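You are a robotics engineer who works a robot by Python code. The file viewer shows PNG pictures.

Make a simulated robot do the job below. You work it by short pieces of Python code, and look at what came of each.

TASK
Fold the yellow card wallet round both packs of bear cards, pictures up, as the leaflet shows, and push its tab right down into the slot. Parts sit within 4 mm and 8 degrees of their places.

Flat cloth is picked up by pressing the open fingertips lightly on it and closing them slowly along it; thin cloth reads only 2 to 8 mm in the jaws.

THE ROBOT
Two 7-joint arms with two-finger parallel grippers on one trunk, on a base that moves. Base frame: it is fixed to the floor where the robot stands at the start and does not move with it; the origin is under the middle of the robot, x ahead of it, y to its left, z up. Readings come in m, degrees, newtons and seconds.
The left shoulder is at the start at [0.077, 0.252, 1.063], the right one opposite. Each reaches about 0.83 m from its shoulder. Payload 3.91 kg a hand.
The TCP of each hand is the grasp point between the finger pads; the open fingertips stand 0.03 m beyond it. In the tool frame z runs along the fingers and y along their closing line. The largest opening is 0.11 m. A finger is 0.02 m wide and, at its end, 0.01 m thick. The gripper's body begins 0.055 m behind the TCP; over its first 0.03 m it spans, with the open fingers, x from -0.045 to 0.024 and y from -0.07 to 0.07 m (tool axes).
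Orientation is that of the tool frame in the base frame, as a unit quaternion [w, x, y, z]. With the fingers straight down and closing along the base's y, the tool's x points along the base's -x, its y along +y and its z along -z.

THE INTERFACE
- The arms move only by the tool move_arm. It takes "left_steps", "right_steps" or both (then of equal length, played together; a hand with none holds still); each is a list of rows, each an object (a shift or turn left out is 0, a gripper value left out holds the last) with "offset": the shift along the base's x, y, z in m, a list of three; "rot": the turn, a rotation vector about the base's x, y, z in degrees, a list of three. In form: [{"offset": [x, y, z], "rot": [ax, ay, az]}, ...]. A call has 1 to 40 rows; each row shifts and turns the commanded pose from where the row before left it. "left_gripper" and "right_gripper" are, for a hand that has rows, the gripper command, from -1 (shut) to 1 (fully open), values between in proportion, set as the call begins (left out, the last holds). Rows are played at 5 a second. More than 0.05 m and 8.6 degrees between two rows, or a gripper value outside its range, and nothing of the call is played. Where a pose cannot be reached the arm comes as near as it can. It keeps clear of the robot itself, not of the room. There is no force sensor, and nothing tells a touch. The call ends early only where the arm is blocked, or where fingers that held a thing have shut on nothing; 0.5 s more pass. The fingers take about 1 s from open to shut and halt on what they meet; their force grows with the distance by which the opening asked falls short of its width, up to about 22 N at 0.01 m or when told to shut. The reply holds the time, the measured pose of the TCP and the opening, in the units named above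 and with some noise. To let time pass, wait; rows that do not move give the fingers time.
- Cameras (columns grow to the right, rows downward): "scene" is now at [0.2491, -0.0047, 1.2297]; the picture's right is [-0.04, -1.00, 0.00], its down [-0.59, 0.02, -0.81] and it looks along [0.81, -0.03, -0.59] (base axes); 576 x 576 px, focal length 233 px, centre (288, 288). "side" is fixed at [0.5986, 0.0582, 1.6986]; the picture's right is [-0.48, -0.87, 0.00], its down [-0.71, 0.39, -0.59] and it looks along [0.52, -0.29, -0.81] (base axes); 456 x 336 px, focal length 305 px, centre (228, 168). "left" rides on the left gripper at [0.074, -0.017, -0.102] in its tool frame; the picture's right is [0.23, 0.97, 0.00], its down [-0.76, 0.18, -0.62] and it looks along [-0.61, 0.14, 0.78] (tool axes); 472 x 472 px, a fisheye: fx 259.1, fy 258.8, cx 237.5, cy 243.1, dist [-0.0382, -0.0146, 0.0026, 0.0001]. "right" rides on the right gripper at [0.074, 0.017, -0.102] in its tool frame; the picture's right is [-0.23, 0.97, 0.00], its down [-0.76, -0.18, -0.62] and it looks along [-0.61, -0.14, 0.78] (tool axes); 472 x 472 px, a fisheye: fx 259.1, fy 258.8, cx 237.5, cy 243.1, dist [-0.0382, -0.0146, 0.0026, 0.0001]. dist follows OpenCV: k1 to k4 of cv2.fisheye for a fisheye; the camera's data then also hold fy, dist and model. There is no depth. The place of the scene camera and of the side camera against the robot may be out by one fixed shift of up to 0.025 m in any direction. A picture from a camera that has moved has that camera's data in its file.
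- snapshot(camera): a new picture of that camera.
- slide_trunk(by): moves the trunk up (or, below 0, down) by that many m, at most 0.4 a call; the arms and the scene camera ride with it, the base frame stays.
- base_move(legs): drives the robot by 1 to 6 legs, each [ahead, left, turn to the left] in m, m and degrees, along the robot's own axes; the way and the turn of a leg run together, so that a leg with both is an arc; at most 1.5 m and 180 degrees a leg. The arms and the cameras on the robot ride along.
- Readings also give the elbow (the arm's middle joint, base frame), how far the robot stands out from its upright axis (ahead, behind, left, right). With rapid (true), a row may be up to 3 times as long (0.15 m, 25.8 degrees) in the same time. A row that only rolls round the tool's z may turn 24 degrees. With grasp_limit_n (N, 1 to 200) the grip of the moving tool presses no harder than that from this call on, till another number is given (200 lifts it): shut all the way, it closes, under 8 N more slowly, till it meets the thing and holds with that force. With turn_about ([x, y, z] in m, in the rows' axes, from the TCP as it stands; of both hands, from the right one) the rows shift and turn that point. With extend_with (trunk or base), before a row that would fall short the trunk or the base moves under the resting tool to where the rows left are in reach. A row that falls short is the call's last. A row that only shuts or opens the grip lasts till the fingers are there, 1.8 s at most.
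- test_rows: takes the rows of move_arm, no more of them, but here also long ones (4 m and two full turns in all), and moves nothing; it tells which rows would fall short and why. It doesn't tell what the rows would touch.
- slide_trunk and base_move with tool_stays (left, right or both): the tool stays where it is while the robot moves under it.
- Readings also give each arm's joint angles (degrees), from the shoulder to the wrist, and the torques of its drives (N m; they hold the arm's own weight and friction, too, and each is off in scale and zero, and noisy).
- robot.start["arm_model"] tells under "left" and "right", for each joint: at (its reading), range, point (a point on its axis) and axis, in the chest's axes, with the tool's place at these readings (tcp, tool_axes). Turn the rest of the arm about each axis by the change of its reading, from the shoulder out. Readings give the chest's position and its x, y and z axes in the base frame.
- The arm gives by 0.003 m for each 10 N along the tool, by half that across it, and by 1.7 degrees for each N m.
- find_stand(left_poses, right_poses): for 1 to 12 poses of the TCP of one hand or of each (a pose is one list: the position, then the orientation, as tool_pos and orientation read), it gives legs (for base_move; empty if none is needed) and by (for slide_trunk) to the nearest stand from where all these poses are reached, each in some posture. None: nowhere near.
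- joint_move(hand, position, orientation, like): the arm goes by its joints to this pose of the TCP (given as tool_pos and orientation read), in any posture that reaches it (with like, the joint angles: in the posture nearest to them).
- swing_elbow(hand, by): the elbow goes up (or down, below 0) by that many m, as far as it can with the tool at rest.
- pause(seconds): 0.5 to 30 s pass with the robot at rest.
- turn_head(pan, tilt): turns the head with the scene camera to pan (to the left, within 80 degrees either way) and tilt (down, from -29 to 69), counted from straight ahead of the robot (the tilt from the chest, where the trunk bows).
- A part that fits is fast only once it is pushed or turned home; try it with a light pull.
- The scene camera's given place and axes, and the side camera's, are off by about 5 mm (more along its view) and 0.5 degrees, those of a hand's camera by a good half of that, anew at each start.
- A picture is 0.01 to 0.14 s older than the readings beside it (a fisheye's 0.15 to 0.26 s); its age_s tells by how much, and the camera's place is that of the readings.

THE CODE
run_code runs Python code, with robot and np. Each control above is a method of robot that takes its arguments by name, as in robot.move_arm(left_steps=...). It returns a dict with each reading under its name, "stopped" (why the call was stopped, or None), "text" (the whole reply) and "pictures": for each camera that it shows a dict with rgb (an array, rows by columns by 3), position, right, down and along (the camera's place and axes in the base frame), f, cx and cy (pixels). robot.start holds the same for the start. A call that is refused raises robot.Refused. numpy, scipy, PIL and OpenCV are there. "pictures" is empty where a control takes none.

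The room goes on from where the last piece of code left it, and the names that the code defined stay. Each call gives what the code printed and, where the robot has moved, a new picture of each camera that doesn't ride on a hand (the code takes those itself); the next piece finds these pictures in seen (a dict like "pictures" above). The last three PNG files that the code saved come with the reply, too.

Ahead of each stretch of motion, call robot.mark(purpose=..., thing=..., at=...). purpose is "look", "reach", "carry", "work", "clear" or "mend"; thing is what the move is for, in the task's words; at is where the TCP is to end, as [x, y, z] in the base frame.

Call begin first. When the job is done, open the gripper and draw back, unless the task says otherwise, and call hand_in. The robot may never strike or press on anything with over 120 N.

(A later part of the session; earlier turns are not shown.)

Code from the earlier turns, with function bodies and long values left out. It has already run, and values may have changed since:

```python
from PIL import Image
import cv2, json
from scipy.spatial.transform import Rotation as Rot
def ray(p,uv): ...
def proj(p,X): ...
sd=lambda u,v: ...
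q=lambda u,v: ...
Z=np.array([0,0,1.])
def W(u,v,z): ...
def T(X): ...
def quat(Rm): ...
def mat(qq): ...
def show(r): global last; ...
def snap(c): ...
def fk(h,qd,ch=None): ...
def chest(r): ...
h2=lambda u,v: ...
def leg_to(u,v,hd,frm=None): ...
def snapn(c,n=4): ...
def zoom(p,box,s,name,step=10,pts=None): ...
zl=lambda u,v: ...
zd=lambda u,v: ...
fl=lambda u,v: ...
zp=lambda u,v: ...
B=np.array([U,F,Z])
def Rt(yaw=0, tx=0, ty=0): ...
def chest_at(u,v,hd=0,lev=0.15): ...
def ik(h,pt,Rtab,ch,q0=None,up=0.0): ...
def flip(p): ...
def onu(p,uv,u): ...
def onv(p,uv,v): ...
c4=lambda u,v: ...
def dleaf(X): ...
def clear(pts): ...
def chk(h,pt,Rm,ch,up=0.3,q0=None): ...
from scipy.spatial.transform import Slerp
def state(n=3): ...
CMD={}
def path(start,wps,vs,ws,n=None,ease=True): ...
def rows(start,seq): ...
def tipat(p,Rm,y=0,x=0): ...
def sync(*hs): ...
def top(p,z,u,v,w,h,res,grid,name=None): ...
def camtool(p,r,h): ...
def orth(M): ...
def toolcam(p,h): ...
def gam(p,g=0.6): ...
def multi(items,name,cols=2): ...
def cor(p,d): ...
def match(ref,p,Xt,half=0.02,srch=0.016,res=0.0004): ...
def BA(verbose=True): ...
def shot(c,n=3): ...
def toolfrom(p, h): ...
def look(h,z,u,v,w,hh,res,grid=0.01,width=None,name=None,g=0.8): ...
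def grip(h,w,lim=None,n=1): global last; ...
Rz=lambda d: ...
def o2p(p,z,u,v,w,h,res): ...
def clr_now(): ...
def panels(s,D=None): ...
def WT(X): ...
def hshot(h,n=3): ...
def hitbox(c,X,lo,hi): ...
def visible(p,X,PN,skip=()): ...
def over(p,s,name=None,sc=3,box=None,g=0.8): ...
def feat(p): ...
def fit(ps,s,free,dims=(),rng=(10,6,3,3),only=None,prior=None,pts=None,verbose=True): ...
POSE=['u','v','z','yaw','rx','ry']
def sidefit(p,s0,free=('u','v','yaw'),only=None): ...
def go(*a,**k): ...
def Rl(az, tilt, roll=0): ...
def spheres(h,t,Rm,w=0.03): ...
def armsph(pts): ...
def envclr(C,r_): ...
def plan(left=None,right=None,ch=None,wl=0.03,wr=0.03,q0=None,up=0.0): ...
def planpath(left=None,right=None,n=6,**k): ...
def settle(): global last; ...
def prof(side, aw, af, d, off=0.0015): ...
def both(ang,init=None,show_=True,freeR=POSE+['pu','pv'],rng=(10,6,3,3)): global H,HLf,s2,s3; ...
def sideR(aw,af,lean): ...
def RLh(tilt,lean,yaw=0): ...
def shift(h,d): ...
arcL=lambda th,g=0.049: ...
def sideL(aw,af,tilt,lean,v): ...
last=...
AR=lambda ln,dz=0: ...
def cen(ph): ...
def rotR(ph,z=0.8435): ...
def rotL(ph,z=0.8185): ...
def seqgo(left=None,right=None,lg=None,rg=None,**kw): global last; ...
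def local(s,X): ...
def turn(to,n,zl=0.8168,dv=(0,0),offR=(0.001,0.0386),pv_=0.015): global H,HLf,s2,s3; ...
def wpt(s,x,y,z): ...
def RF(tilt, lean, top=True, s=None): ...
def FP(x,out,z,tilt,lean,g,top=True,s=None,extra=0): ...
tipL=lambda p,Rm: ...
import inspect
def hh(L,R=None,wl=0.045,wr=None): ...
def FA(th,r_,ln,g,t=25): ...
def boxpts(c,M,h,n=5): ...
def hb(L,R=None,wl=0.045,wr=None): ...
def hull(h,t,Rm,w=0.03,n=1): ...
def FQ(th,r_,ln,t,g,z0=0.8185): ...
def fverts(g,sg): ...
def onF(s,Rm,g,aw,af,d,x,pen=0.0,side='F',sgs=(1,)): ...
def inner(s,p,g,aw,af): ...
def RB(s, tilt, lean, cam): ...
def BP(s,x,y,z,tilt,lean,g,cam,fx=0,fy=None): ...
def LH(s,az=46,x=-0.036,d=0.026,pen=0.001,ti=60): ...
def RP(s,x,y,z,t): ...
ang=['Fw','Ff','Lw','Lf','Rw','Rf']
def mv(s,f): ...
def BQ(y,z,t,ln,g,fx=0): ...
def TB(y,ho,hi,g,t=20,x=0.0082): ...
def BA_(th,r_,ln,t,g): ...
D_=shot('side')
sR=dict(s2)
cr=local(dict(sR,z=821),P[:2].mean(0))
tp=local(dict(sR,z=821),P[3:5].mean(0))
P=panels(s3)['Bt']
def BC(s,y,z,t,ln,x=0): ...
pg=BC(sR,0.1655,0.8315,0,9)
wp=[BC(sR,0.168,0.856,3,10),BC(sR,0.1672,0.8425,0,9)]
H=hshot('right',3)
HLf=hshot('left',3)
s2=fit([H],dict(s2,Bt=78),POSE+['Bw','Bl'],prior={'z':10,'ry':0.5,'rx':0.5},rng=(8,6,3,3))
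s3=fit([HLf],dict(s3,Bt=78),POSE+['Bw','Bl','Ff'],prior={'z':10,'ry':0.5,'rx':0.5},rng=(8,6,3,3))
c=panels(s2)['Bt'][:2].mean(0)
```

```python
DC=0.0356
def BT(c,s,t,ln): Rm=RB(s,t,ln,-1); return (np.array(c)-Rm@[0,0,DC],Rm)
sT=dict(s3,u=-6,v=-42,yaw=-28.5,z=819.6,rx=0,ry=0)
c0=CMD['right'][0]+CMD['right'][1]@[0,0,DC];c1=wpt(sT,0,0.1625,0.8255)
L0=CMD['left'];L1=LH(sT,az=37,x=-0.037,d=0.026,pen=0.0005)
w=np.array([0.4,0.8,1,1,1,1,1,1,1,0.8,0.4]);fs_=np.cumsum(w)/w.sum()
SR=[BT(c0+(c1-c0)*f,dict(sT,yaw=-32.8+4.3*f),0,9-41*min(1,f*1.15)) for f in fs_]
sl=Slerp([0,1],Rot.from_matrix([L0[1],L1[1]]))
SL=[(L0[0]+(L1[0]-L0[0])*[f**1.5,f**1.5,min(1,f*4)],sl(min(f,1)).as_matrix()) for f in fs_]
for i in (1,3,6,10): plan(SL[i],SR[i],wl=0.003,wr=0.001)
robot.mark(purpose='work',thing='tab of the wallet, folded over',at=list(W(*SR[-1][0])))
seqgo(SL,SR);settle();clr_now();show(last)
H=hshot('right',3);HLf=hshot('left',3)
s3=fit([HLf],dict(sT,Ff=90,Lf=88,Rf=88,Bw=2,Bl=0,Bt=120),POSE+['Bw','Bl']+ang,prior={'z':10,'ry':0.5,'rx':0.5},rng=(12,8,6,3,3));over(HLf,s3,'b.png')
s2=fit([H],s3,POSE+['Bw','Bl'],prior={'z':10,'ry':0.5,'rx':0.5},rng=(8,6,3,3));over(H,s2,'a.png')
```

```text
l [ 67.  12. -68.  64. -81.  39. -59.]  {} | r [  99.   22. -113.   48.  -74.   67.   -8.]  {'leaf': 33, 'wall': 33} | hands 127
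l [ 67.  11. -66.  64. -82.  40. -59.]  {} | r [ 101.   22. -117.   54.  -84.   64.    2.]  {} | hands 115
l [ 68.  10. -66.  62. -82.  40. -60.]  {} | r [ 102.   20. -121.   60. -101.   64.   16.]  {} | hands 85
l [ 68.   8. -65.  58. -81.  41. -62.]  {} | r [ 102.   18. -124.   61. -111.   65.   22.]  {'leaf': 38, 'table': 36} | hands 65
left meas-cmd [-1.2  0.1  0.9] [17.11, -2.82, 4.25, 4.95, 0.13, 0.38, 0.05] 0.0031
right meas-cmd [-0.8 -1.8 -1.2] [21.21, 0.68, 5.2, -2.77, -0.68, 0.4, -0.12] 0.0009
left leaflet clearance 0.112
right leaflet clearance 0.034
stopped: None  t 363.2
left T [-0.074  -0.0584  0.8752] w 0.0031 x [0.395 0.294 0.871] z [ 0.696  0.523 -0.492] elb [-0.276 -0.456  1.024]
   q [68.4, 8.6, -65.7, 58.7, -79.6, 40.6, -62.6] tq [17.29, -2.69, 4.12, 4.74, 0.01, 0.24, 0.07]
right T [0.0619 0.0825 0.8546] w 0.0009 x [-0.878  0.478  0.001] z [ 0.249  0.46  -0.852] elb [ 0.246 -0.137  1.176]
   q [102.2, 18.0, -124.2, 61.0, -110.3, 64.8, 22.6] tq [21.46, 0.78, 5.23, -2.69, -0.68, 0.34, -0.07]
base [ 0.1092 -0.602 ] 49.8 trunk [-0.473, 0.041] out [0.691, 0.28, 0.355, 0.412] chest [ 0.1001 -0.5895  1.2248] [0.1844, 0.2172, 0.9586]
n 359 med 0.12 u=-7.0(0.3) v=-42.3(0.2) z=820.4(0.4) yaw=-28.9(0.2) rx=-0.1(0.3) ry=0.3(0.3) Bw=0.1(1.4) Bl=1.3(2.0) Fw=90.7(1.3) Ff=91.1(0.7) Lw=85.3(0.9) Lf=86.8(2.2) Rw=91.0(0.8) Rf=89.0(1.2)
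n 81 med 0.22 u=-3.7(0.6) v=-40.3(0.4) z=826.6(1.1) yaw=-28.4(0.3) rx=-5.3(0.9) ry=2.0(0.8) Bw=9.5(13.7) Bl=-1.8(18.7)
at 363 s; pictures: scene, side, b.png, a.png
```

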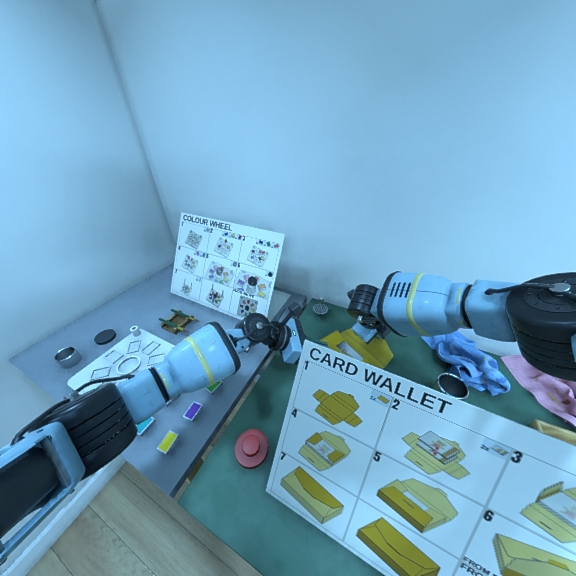

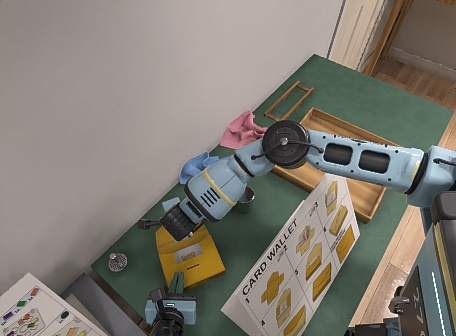

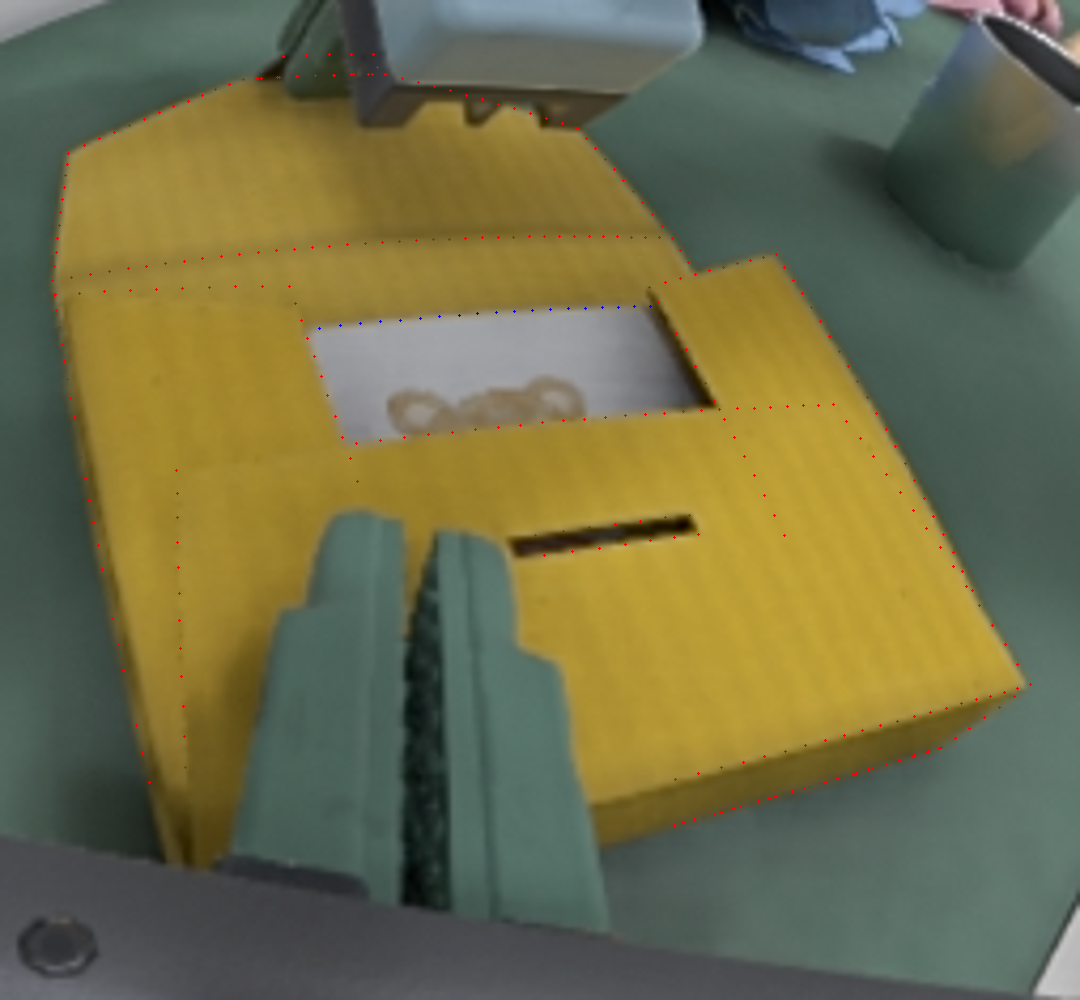

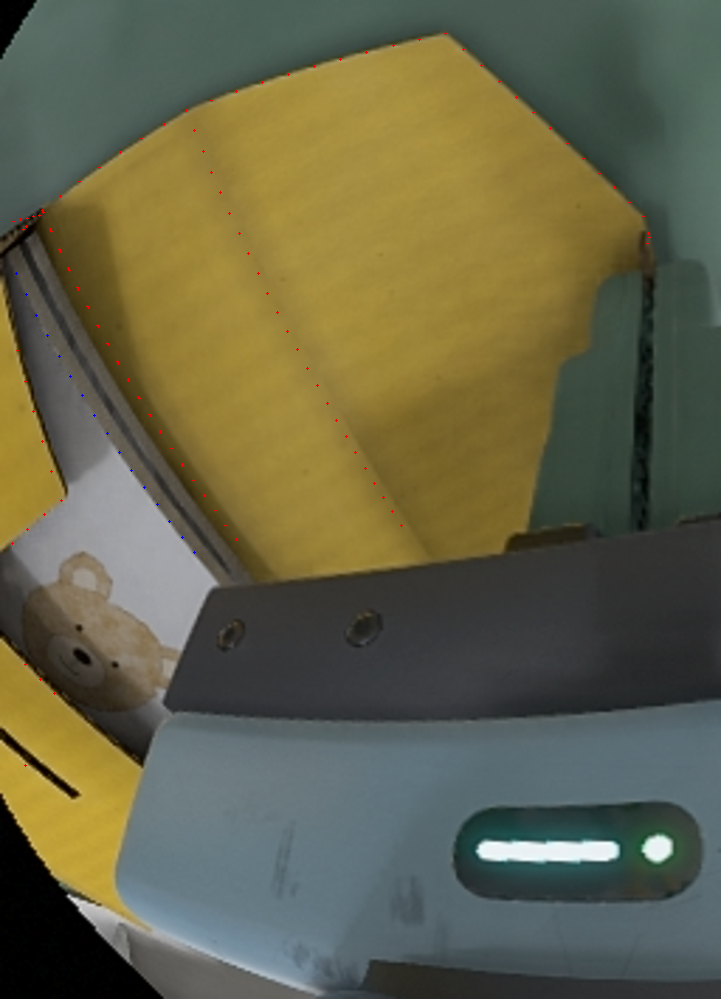

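```python
sR=dict(s3,u=-6.0,v=-41.5,yaw=-28.6,z=820.5,rx=0,ry=0)
def crease(s,aw,al):
    o,z=prof('B',aw,al,0.0722,0); return wpt(s,0,0.056+o,0.8225+z)
wp=[BT(crease(sR,aw,al),sR,0,ln) for aw,al,ln in ((10,7,-33),(22,15,-35),(36,22,-37),(52,29,-39))]
for p in wp: print(hb(CMD['left'],p,0.003,0.001),end=' ');plan(None,p,wl=0.003,wr=0.001)
robot.mark(purpose='work',thing='tab of the wallet, crease held',at=list(W(*CMD['right'][0])))
last=robot.pause(seconds=8)
robot.mark(purpose='work',thing='back wall and lid, folded up',at=list(W(*wp[-1][0])))
Lp=shift('left',[0,0,-0.0025])
n=path(CMD['right'],wp,0.016,8.3);SR=path(CMD['right'],wp,0.016,8.3,n)
seqgo([Lp]*n,SR);settle();clr_now()
H=hshot('right',3);HLf=hshot('left',3)
s3=fit([HLf],dict(s3,Bw=52,Bl=29,Bt=48),POSE+['Bw','Bl','Ff'],prior={'z':10,'ry':0.5,'rx':2},rng=(12,8,6,3,3));over(HLf,s3,'b.png')
s2=fit([H],s3,POSE+['Bw','Bl'],prior={'z':10,'ry':0.5,'rx':2},rng=(8,6,3,3));over(H,s2,'a.png')
```

```text
79 r [ 104.   20. -122.   65. -112.   69.   24.]  {} | hands 62
81 r [ 106.   21. -120.   71. -115.   74.   27.]  {} | hands 55
83 r [ 109.   20. -119.   77. -116.   79.   30.]  {} | hands 46
60 r [ 108.   20. -115.   82. -119.   87.   34.]  {} | hands 38
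left meas-cmd [-0.1 -0.3  2.9] [14.37, -1.01, 1.98, 3.8, -0.48, 0.69, 0.12] 0.0031
right meas-cmd [ 0.4 -0.6  0.2] [18.79, -1.2, 7.42, -0.35, -0.16, -0.17, -0.07] 0.0009
left leaflet clearance 0.112
right leaflet clearance 0.049
n 349 med 0.18 u=-7.2(0.2) v=-43.7(0.2) z=817.1(0.3) yaw=-29.6(0.1) rx=-1.1(0.2) ry=0.2(0.2) Bw=56.5(1.4) Bl=22.8(1.8) Ff=91.3(0.4)
n 235 med 0.39 u=-4.6(0.2) v=-43.1(0.3) z=820.7(0.5) yaw=-28.0(0.2) rx=0.6(0.7) ry=0.1(0.4) Bw=56.4(3.1) Bl=20.6(4.3)
at 374 s; pictures: scene, side, b.png, a.png
```

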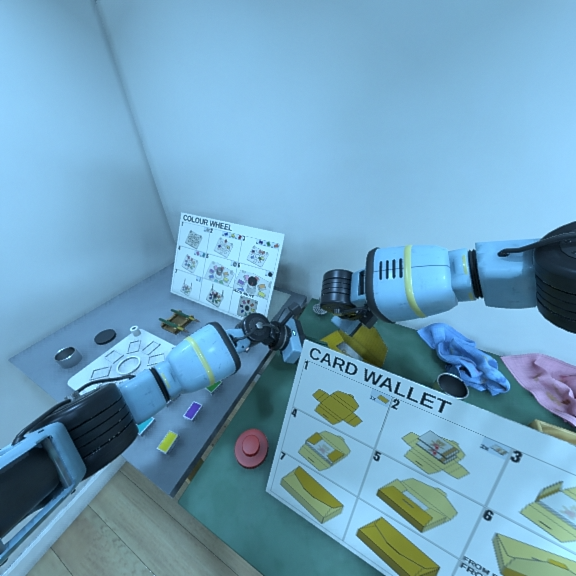

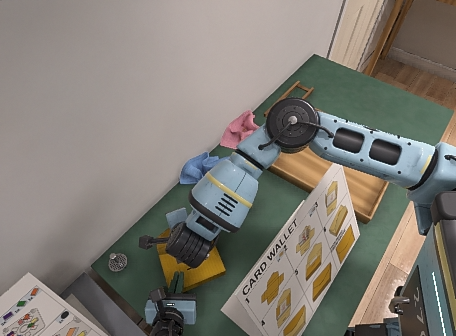

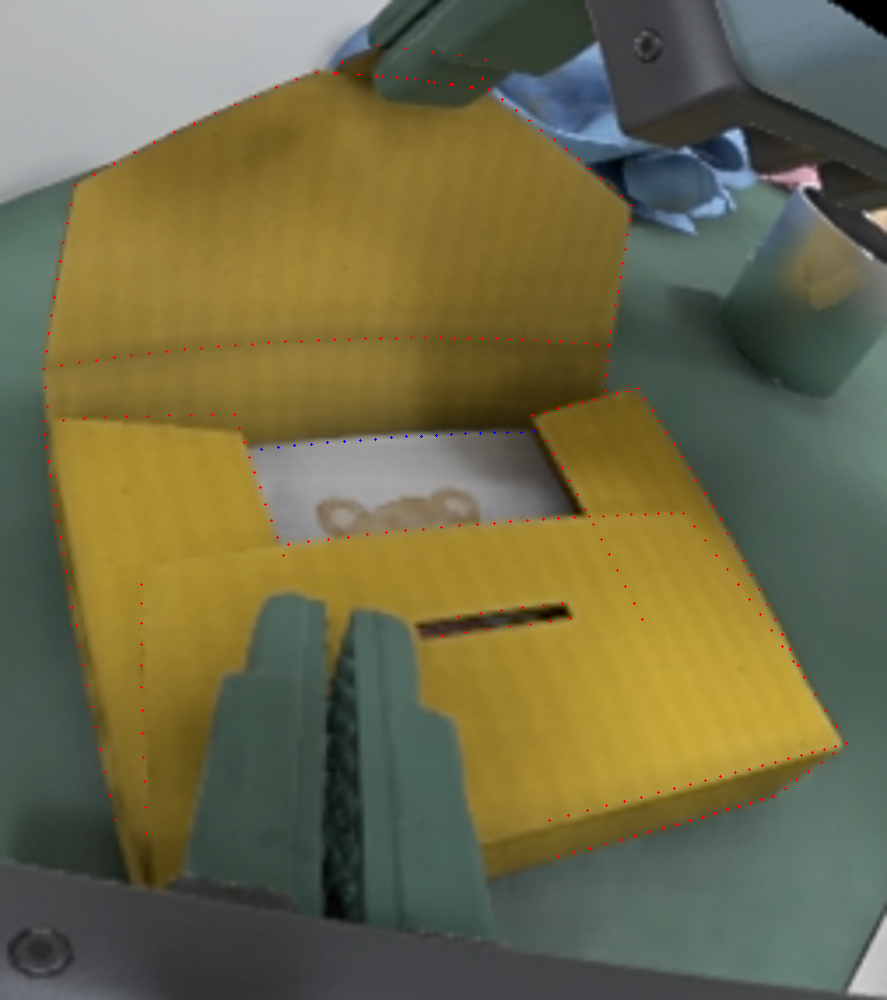

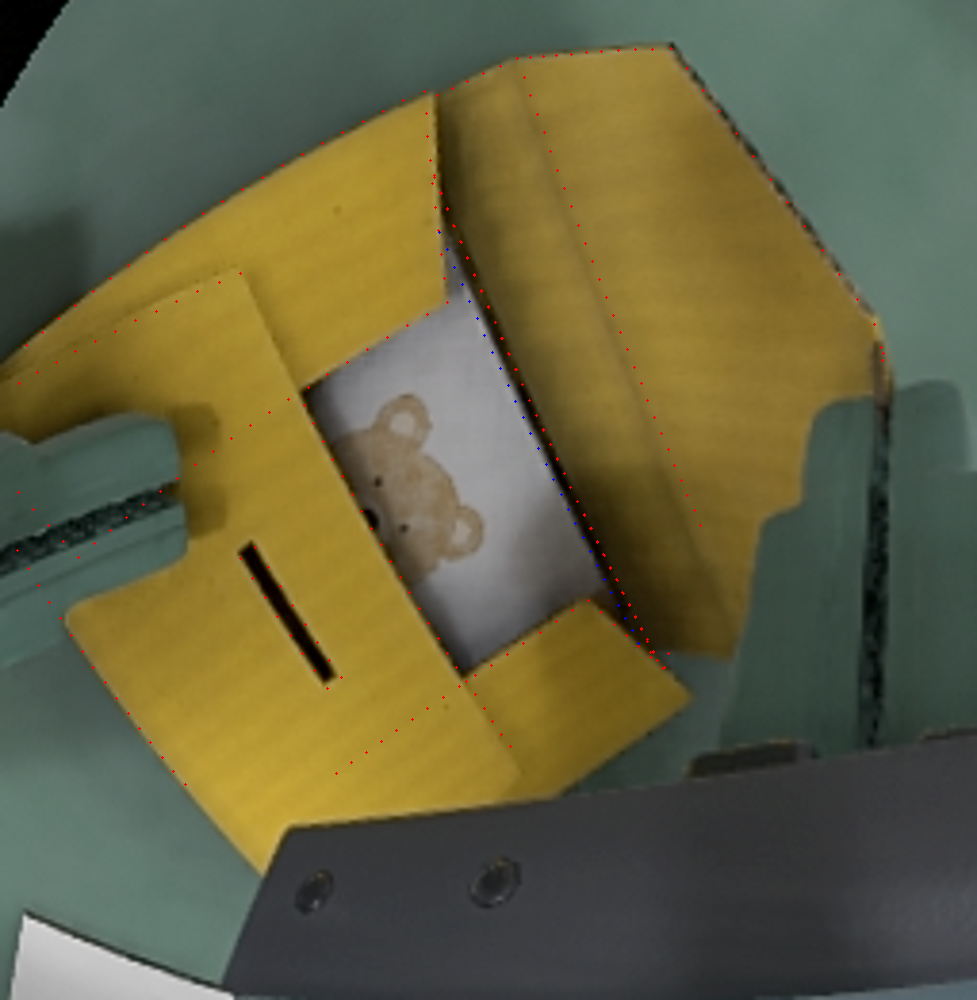

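```python
wp=[BT(crease(sR,aw,al),sR,t,ln) for aw,al,t,ln in ((41,14,0,-26),(28,2,0,-12))]
for p in wp: print(round(hull('right',*p,0.036)[:,1].max(),3),end=' ');plan(None,p,wl=0.003,wr=0.001)
robot.mark(purpose='work',thing='lid, lowered to fold the tab further',at=list(W(*wp[-1][0])))
go(right=wp,vs=0.02,quiet=True);grip('right',0.036,20);settle();clr_now()
H=hshot('right',3);HLf=hshot('left',3)
s3=fit([HLf],dict(s3,Bw=28,Bl=2,Bt=68,rx=0),POSE+['Bw','Bl','Bt','Ff'],prior={'z':10,'ry':0.5,'rx':2},rng=(12,8,6,3,3));over(HLf,s3,'b.png')
s2=fit([H],dict(s3,u=-5,v=-42,z=820.5,yaw=-28.5),POSE+['Bw','Bl','Bt'],prior={'z':10,'ry':0.5,'rx':1},rng=(10,8,6,3,3));over(H,s2,'a.png')
```

```text
0.091 r [ 113.   21. -124.   73. -100.   70.   22.]  {} | hands 80
0.137 r [ 109.   22. -124.   58.  -82.   64.    1.]  {} | hands 125
right cmd [0.0611 0.0816 0.9089] meas-cmd mm [-0.4 -2.9 -0.6]
right width 0.036 None
left leaflet clearance 0.112
right leaflet clearance 0.054
n 357 med 0.13 u=-7.9(0.1) v=-44.2(0.1) z=817.7(0.2) yaw=-29.0(0.1) rx=-0.3(0.2) ry=0.2(0.2) Bw=25.2(1.3) Bl=4.3(1.9) Bt=77.0(4.2) Ff=91.2(0.4)
n 247 med 0.27 u=-4.1(0.2) v=-43.3(0.2) z=820.0(0.3) yaw=-27.7(0.2) rx=-0.1(0.3) ry=0.3(0.2) Bw=21.9(3.4) Bl=9.6(4.8) Bt=-138.2(86.9)
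at 377 s; pictures: scene, side, b.png, a.png
```

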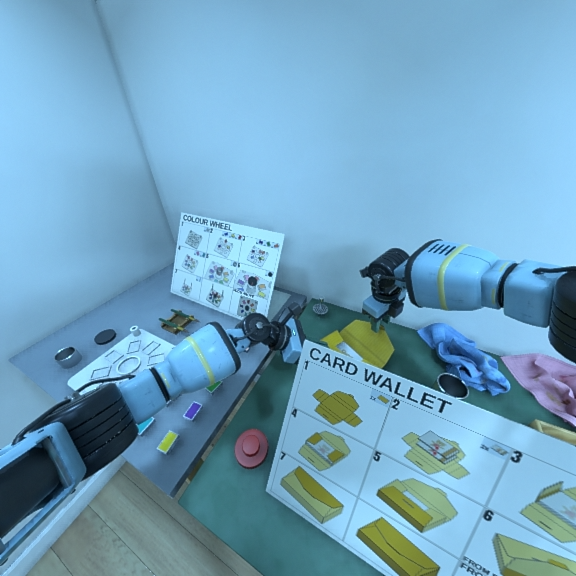

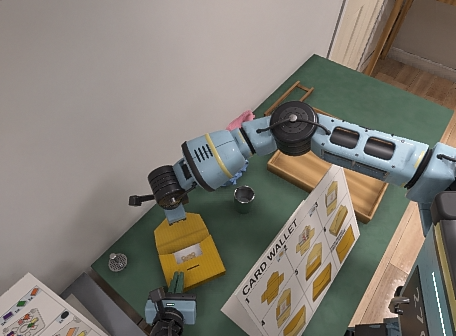

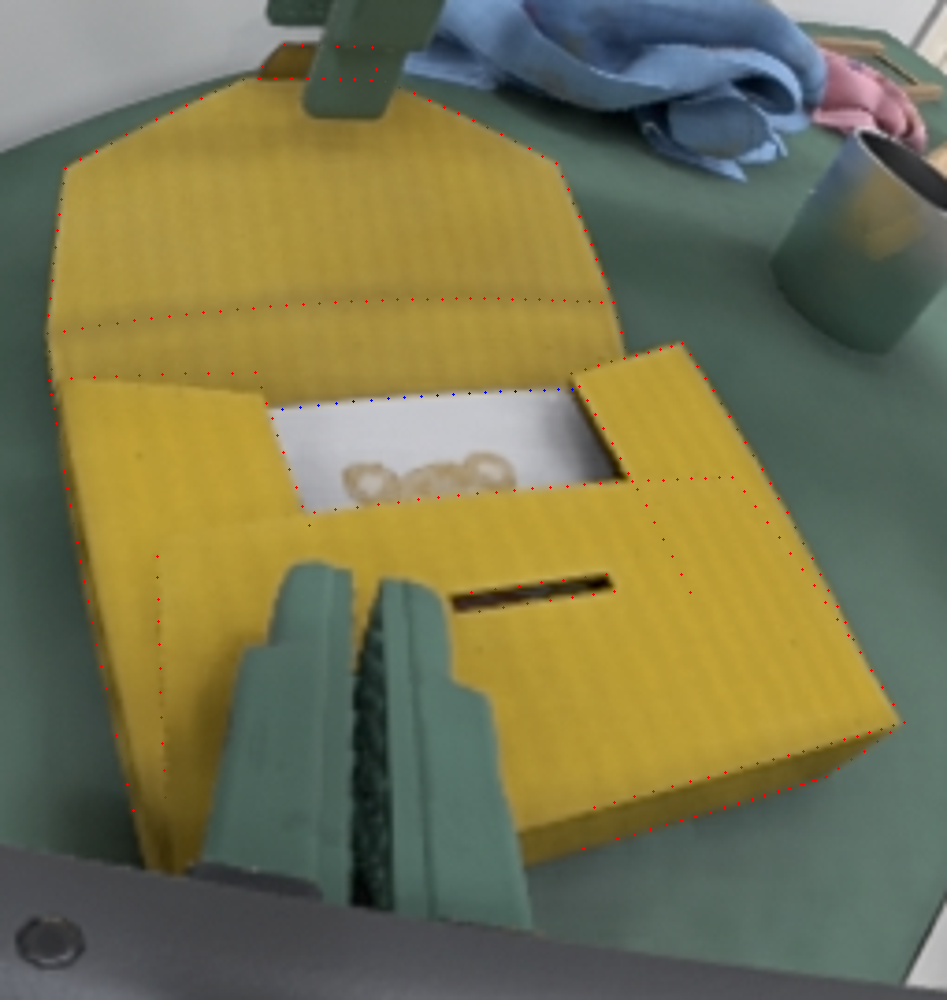

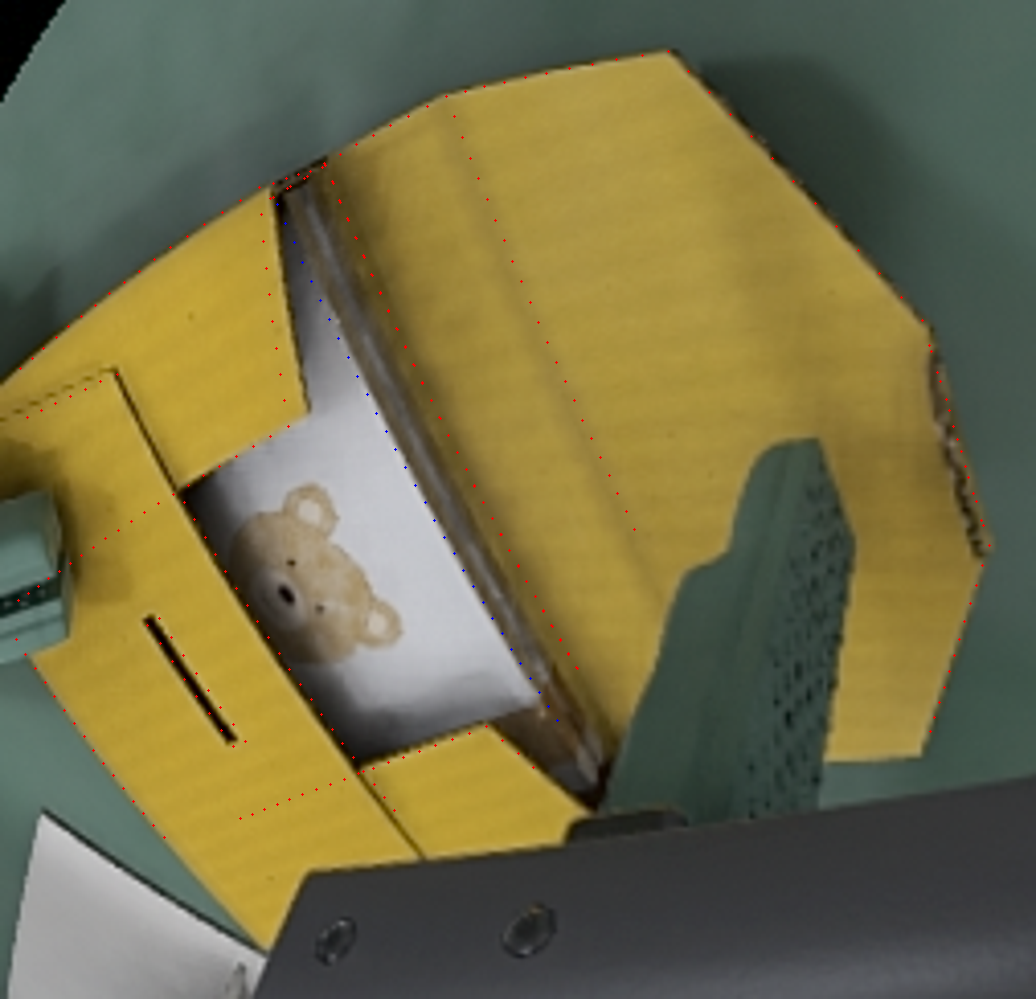

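```python
def TW(y,ho,ln,g): return BP(sR,0,y,0.8212+ho,0,ln,g,-1)
wp=[TW(0.169,0.036,-10,0.048),TW(0.1715,0.018,-8,0.048),TW(0.1715,0.009,-7,0.048)]
for p in wp: print(round(hull('right',*p,0.048)[:,1].max(),3),end=' ');plan(None,p,wl=0.003,wr=0.048)
robot.mark(purpose='work',thing='tab of the wallet, folded over',at=list(W(*wp[-1][0])))
go(right=wp,rg=0.048,vs=0.012,quiet=True);settle();clr_now()
H=hshot('right',3);HLf=hshot('left',3)
s3=fit([HLf],dict(s3,Bw=6,Bl=-7,Bt=70,rx=0),POSE+['Bw','Bl','Ff'],prior={'z':10,'ry':0.5,'rx':2},rng=(12,8,6,3,3))
multi([(H,(170,130,330,290),5,None),(HLf,(170,30,290,150),800/120,None)],'b.png')
def tool_pt(p,uv,z): # point seen at uv with tool z given, in tool mm
    o,d=ray(p,uv);t,Rm=p['tool'][:2];o=Rm.T@(T(o)-t);d=Rm.T@(B@d);return ((o+d*(z-o[2])/d[2])*1000).round(1)
```

```text
0.141 r [ 102.   23. -112.   53.  -89.   67.   -1.]  {'wall': 38} | hands 124
0.148 r [  99.   21. -112.   48.  -87.   66.   -5.]  {'leaf': 32, 'wall': 31} | hands 124
0.15 r [  98.   20. -111.   46.  -86.   66.   -7.]  {'leaf': 26, 'wall': 29} | hands 124
right cmd [0.0629 0.0849 0.8571] meas-cmd mm [-1.4 -1.   0.3]
left leaflet clearance 0.112
right leaflet clearance 0.02
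n 354 med 0.14 u=-8.1(0.1) v=-44.2(0.1) z=817.9(0.3) yaw=-28.9(0.1) rx=-0.2(0.2) ry=0.3(0.2) Bw=0.8(1.2) Bl=-0.9(1.7) Ff=91.3(0.4)
at 379 s; pictures: scene, side, b.png
```

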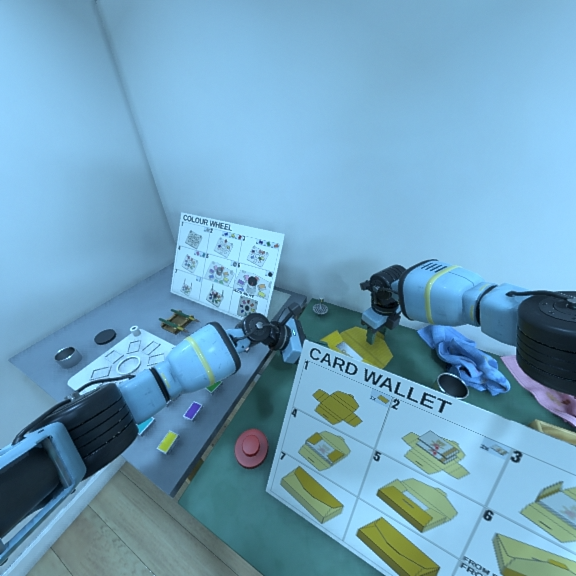

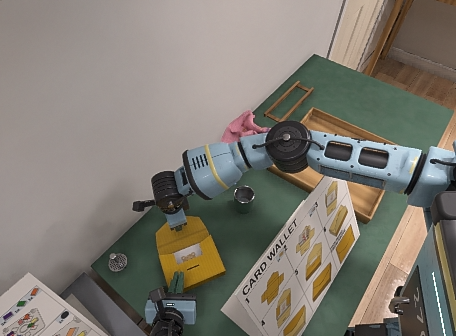

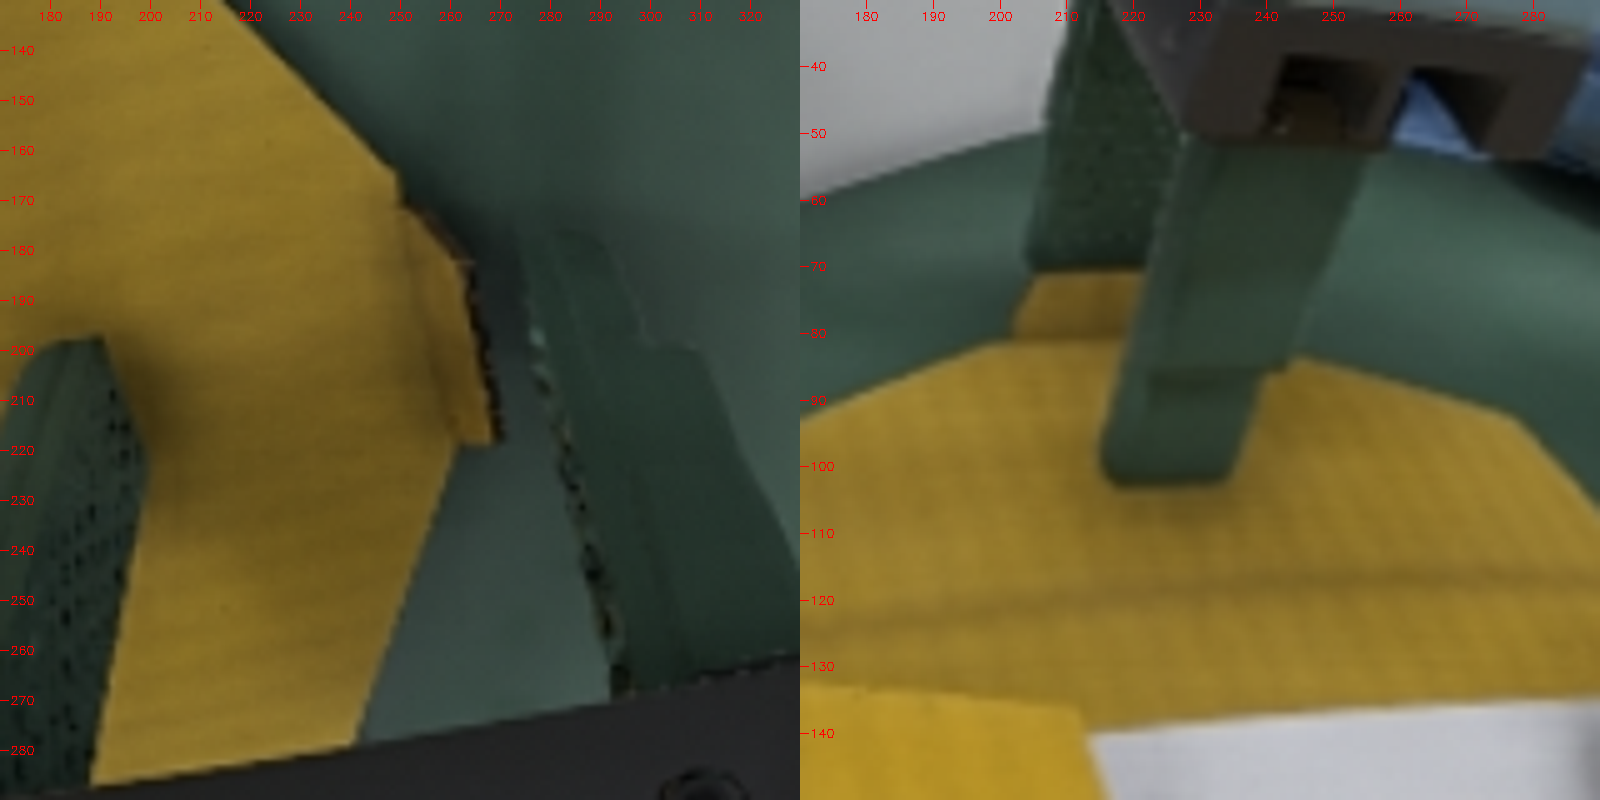

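```python
s2=fit([H],dict(sR,Bw=0,Bl=0,Bt=75),POSE,prior={'z':10,'ry':0.3,'rx':0.3},only=['Bw','Bl'],rng=(8,6,3,3))
def tabov(p,s,angs,box,k,name):
    ims=[]
    for a in angs:
        im=np.array(Image.fromarray(gam(p)['rgb'] if isinstance(gam(p),dict) else p['rgb']).crop(box).resize(((box[2]-box[0])*k,(box[3]-box[1])*k),Image.BICUBIC))
        Pn=panels(dict(s,Bt=a))
        for nm,col in (('Bt',(255,0,0)),('slot',(0,0,255))):
            uv=proj(p,np.array([W(*x) for x in Pn[nm]]))
            cv2.polylines(im,[((uv-box[:2])*k).astype(np.int32)],True,col,1)
        cv2.putText(im,str(a),(5,20),0,0.7,(255,0,0),2);ims.append(im)
    Image.fromarray(np.hstack(ims)).save(name)
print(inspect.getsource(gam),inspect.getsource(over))
tabov(H,s2,(68,73,78,83),(240,160,285,230),10,'a.png')
```

```text
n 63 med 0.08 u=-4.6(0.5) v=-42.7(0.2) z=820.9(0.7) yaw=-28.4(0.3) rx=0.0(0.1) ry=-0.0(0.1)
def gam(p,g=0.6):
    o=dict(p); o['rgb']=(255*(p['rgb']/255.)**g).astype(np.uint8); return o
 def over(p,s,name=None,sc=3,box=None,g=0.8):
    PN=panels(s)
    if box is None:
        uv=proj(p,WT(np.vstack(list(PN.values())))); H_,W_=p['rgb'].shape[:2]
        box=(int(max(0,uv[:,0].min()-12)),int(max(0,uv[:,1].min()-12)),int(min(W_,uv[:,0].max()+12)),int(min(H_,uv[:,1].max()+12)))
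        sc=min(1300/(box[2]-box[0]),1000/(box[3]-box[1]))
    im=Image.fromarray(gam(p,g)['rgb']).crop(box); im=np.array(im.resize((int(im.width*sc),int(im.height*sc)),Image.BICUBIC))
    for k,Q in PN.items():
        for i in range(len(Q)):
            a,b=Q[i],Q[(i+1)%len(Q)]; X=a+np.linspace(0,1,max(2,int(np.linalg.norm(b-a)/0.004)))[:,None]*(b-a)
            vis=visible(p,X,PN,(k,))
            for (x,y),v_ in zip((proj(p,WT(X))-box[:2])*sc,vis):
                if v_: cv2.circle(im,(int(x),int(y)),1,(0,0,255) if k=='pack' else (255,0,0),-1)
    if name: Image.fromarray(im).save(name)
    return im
at 379 s; pictures: a.png
```

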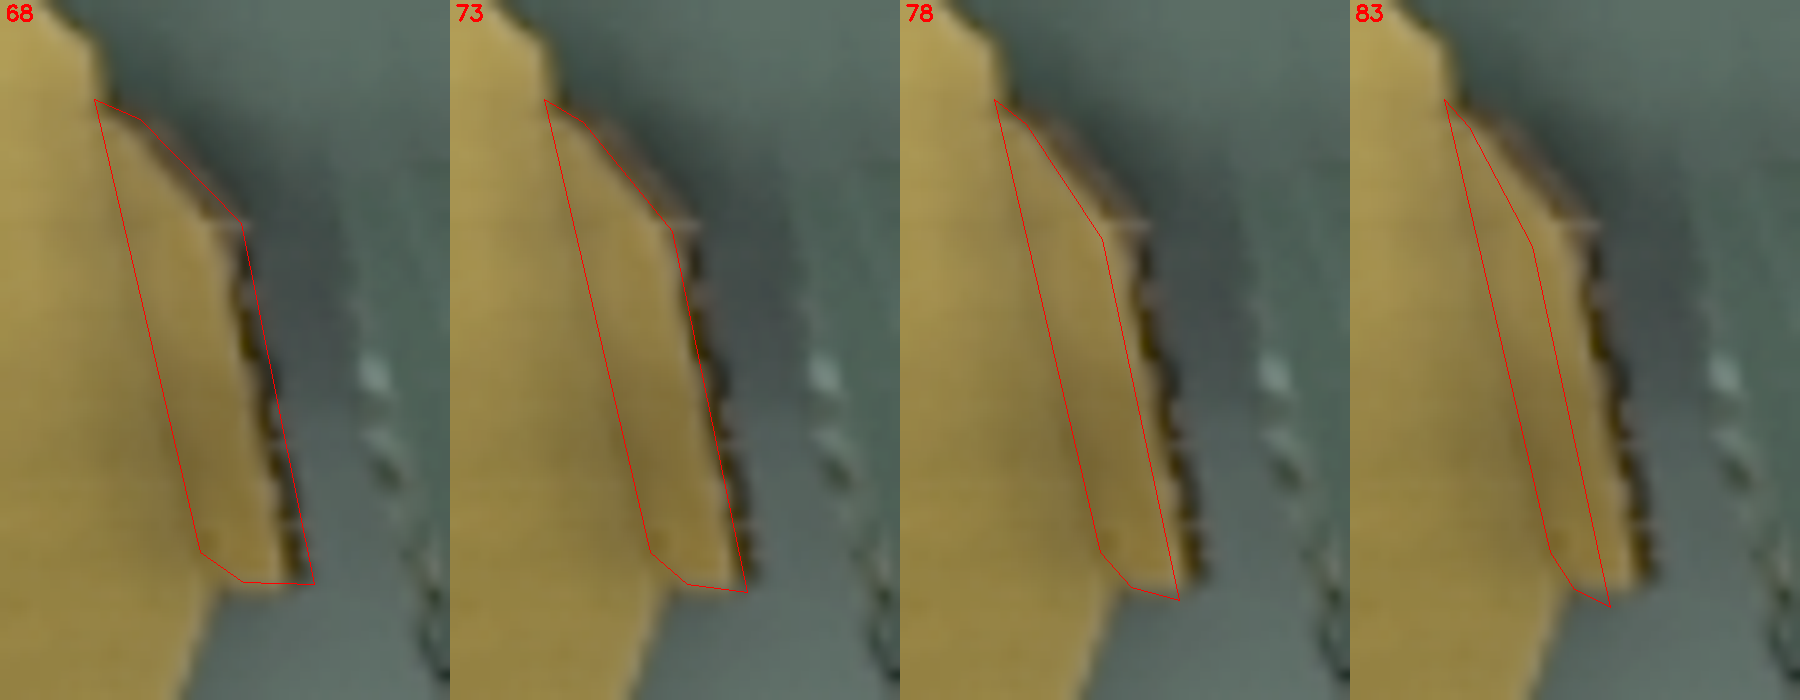

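```python
ey=Rz(sR['yaw'])@np.array([0,1.,0]);P0=CMD['right']
robot.mark(purpose='work',thing='tab of the wallet, folded over',at=list(W(*(P0[0]-0.0025*ey-0.0018*Z))))
seqgo(right=[(P0[0]-0.001*ey-0.0008*Z,P0[1])],rg=0.028)
seqgo(right=[(P0[0]-0.0025*ey-0.0018*Z,P0[1])],rg=0.012);settle();show(last)
H=hshot('right',3);HLf=hshot('left',3)
multi([(H,(170,130,330,290),5,None),(HLf,(170,30,290,150),800/120,None)],'b.png')
s2=fit([H],s2,POSE,prior={'z':10,'ry':0.3,'rx':0.3},only=['Bw','Bl'],rng=(8,6,3,3))
tabov(H,s2,(140,150,160,170),(222,155,267,225),10,'a.png')
```

```text
right meas-cmd [-0.1 -0.5  0.4] [20.98, -0.63, 5.83, -0.77, 0.08, 0.06, -0.02] 0.0275
right meas-cmd [-1.  -0.3 -0.4] [21.43, -1.13, 5.85, -0.37, 0.16, -0.13, -0.04] 0.0122
stopped: None  t 381.3
left T [-0.073  -0.0588  0.8747] w 0.0031 x [0.391 0.293 0.872] z [ 0.697  0.524 -0.489] elb [-0.276 -0.454  1.02 ]
   q [68.4, 8.3, -65.5, 58.1, -79.2, 40.7, -63.2] tq [14.77, -1.07, 2.5, 3.7, -0.33, 0.71, 0.08]
right T [0.0606 0.0825 0.855 ] w 0.0121 x [-0.878  0.479 -0.001] z [ 0.057  0.102 -0.993] elb [ 0.255 -0.134  1.156]
   q [97.1, 20.5, -109.4, 46.2, -87.6, 66.7, -6.7] tq [21.43, -0.78, 6.13, -0.93, 0.13, -0.11, -0.05]
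base [ 0.1092 -0.602 ] 49.8 trunk [-0.473, 0.041] out [0.721, 0.28, 0.353, 0.417] chest [ 0.1005 -0.5898  1.2248] [0.1843, 0.2169, 0.9586]
n 52 med 0.1 u=-5.7(0.5) v=-44.2(0.3) z=822.5(2.2) yaw=-28.6(0.3) rx=0.0(0.2) ry=-0.0(0.2)
at 381 s; pictures: scene, side, b.png, a.png
```

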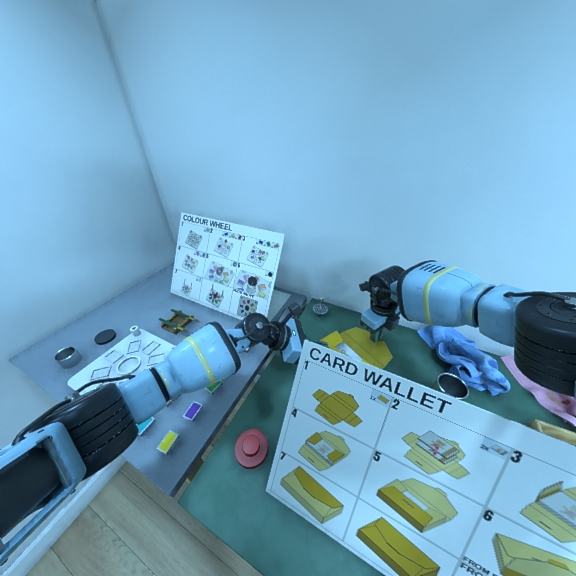

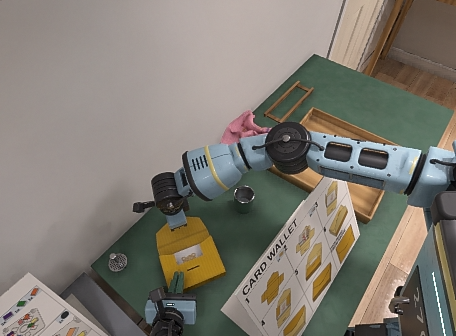

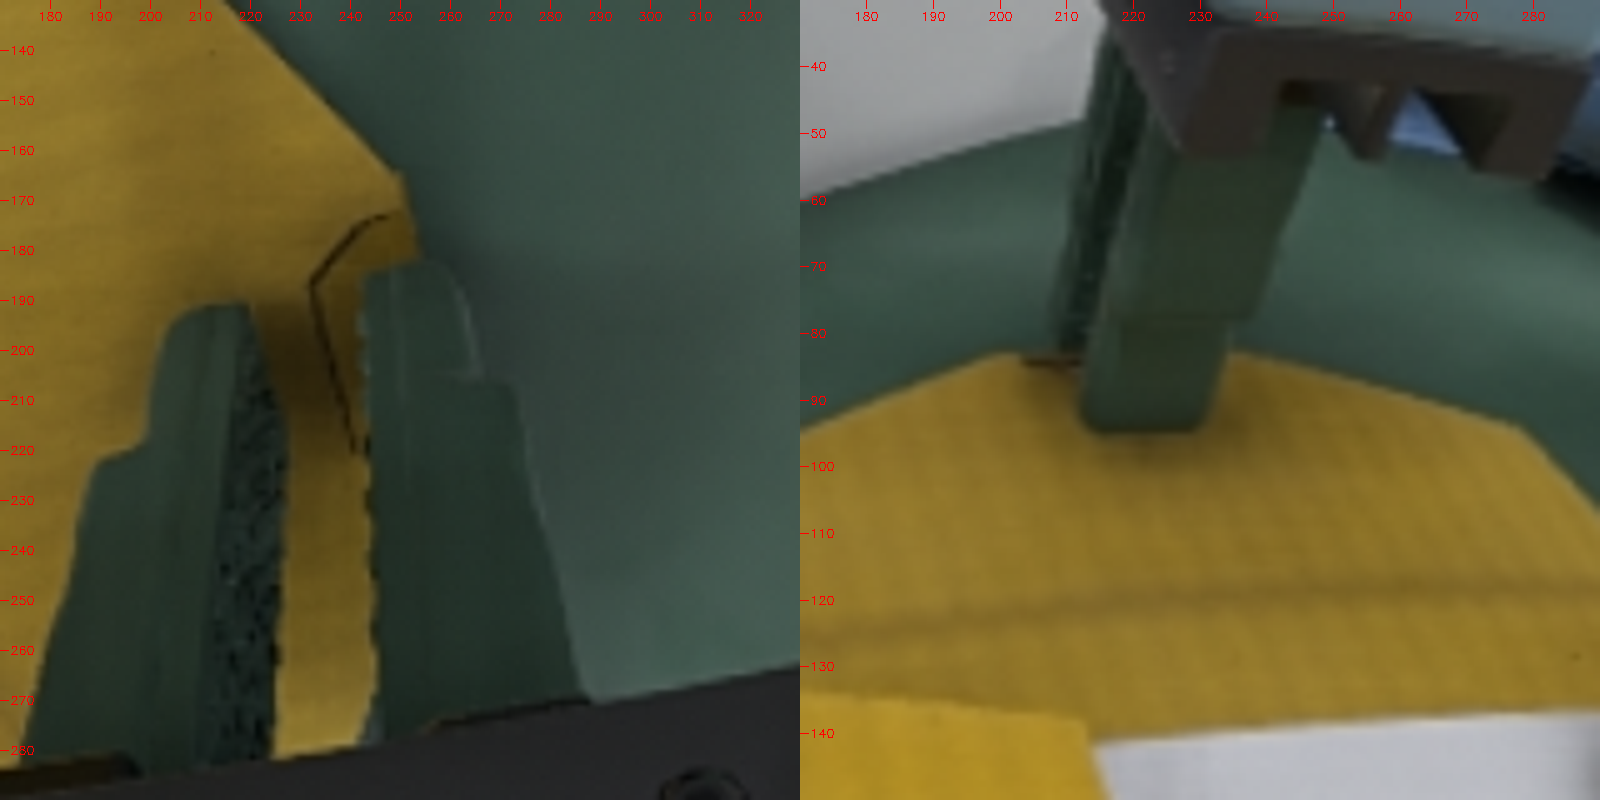

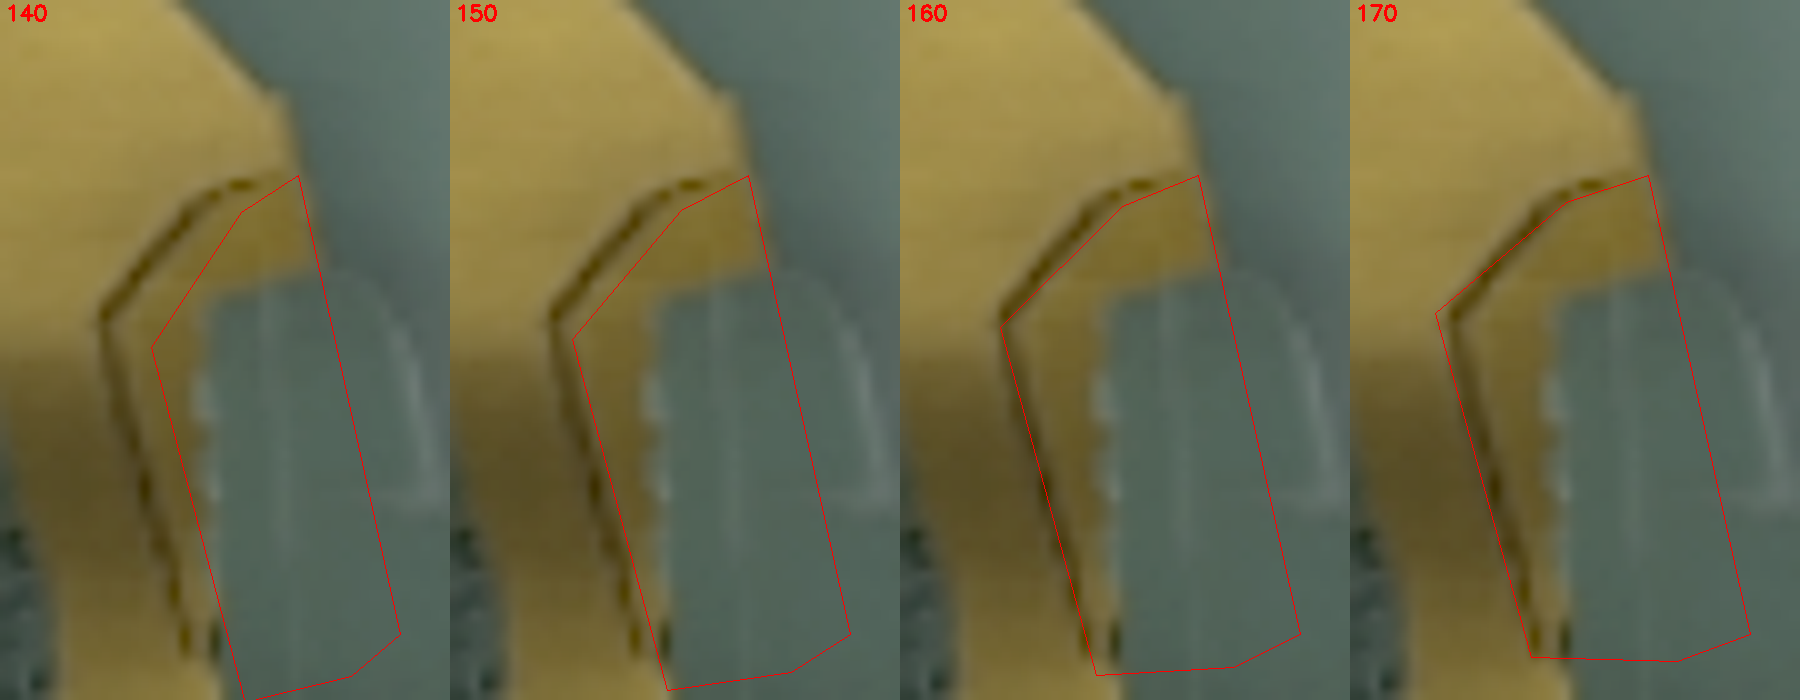

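```python
last=robot.pause(seconds=7)
robot.mark(purpose='clear',thing='tab of the wallet',at=list(W(*(P0[0]+0.001*Z))))
seqgo(right=[(P0[0]-0.001*ey+0.0005*Z,P0[1])],rg=0.044);settle()
H=hshot('right',3);HLf=hshot('left',3)
s3=fit([HLf],dict(s3,Bt=92),POSE+['Bw','Bl','Ff'],prior={'z':10,'ry':0.5,'rx':2},rng=(8,6,3,3))
s2=fit([H],dict(s2,Bw=s3['Bw'],Bl=s3['Bl']),POSE,prior={'z':10,'ry':0.3,'rx':0.3},only=['Bw','Bl'],rng=(8,6,3,3))
tabov(H,s2,(80,87,94,101),(235,160,280,230),10,'a.png');clr_now()
```

```text
right meas-cmd [ 0.8 -1.1 -1.4] [21.32, 0.15, 5.75, -1.29, -0.15, -0.05, -0.05] 0.0441
n 353 med 0.13 u=-9.0(0.1) v=-46.0(0.1) z=817.8(0.2) yaw=-29.3(0.1) rx=-0.3(0.2) ry=0.4(0.2) Bw=0.7(1.1) Bl=-0.6(1.6) Ff=91.2(0.4)
n 65 med 0.06 u=-5.9(0.5) v=-44.3(0.2) z=821.0(0.7) yaw=-28.8(0.3) rx=0.0(0.1) ry=-0.0(0.1)
left leaflet clearance 0.112
right leaflet clearance 0.02
at 390 s; pictures: scene, side, a.png
```

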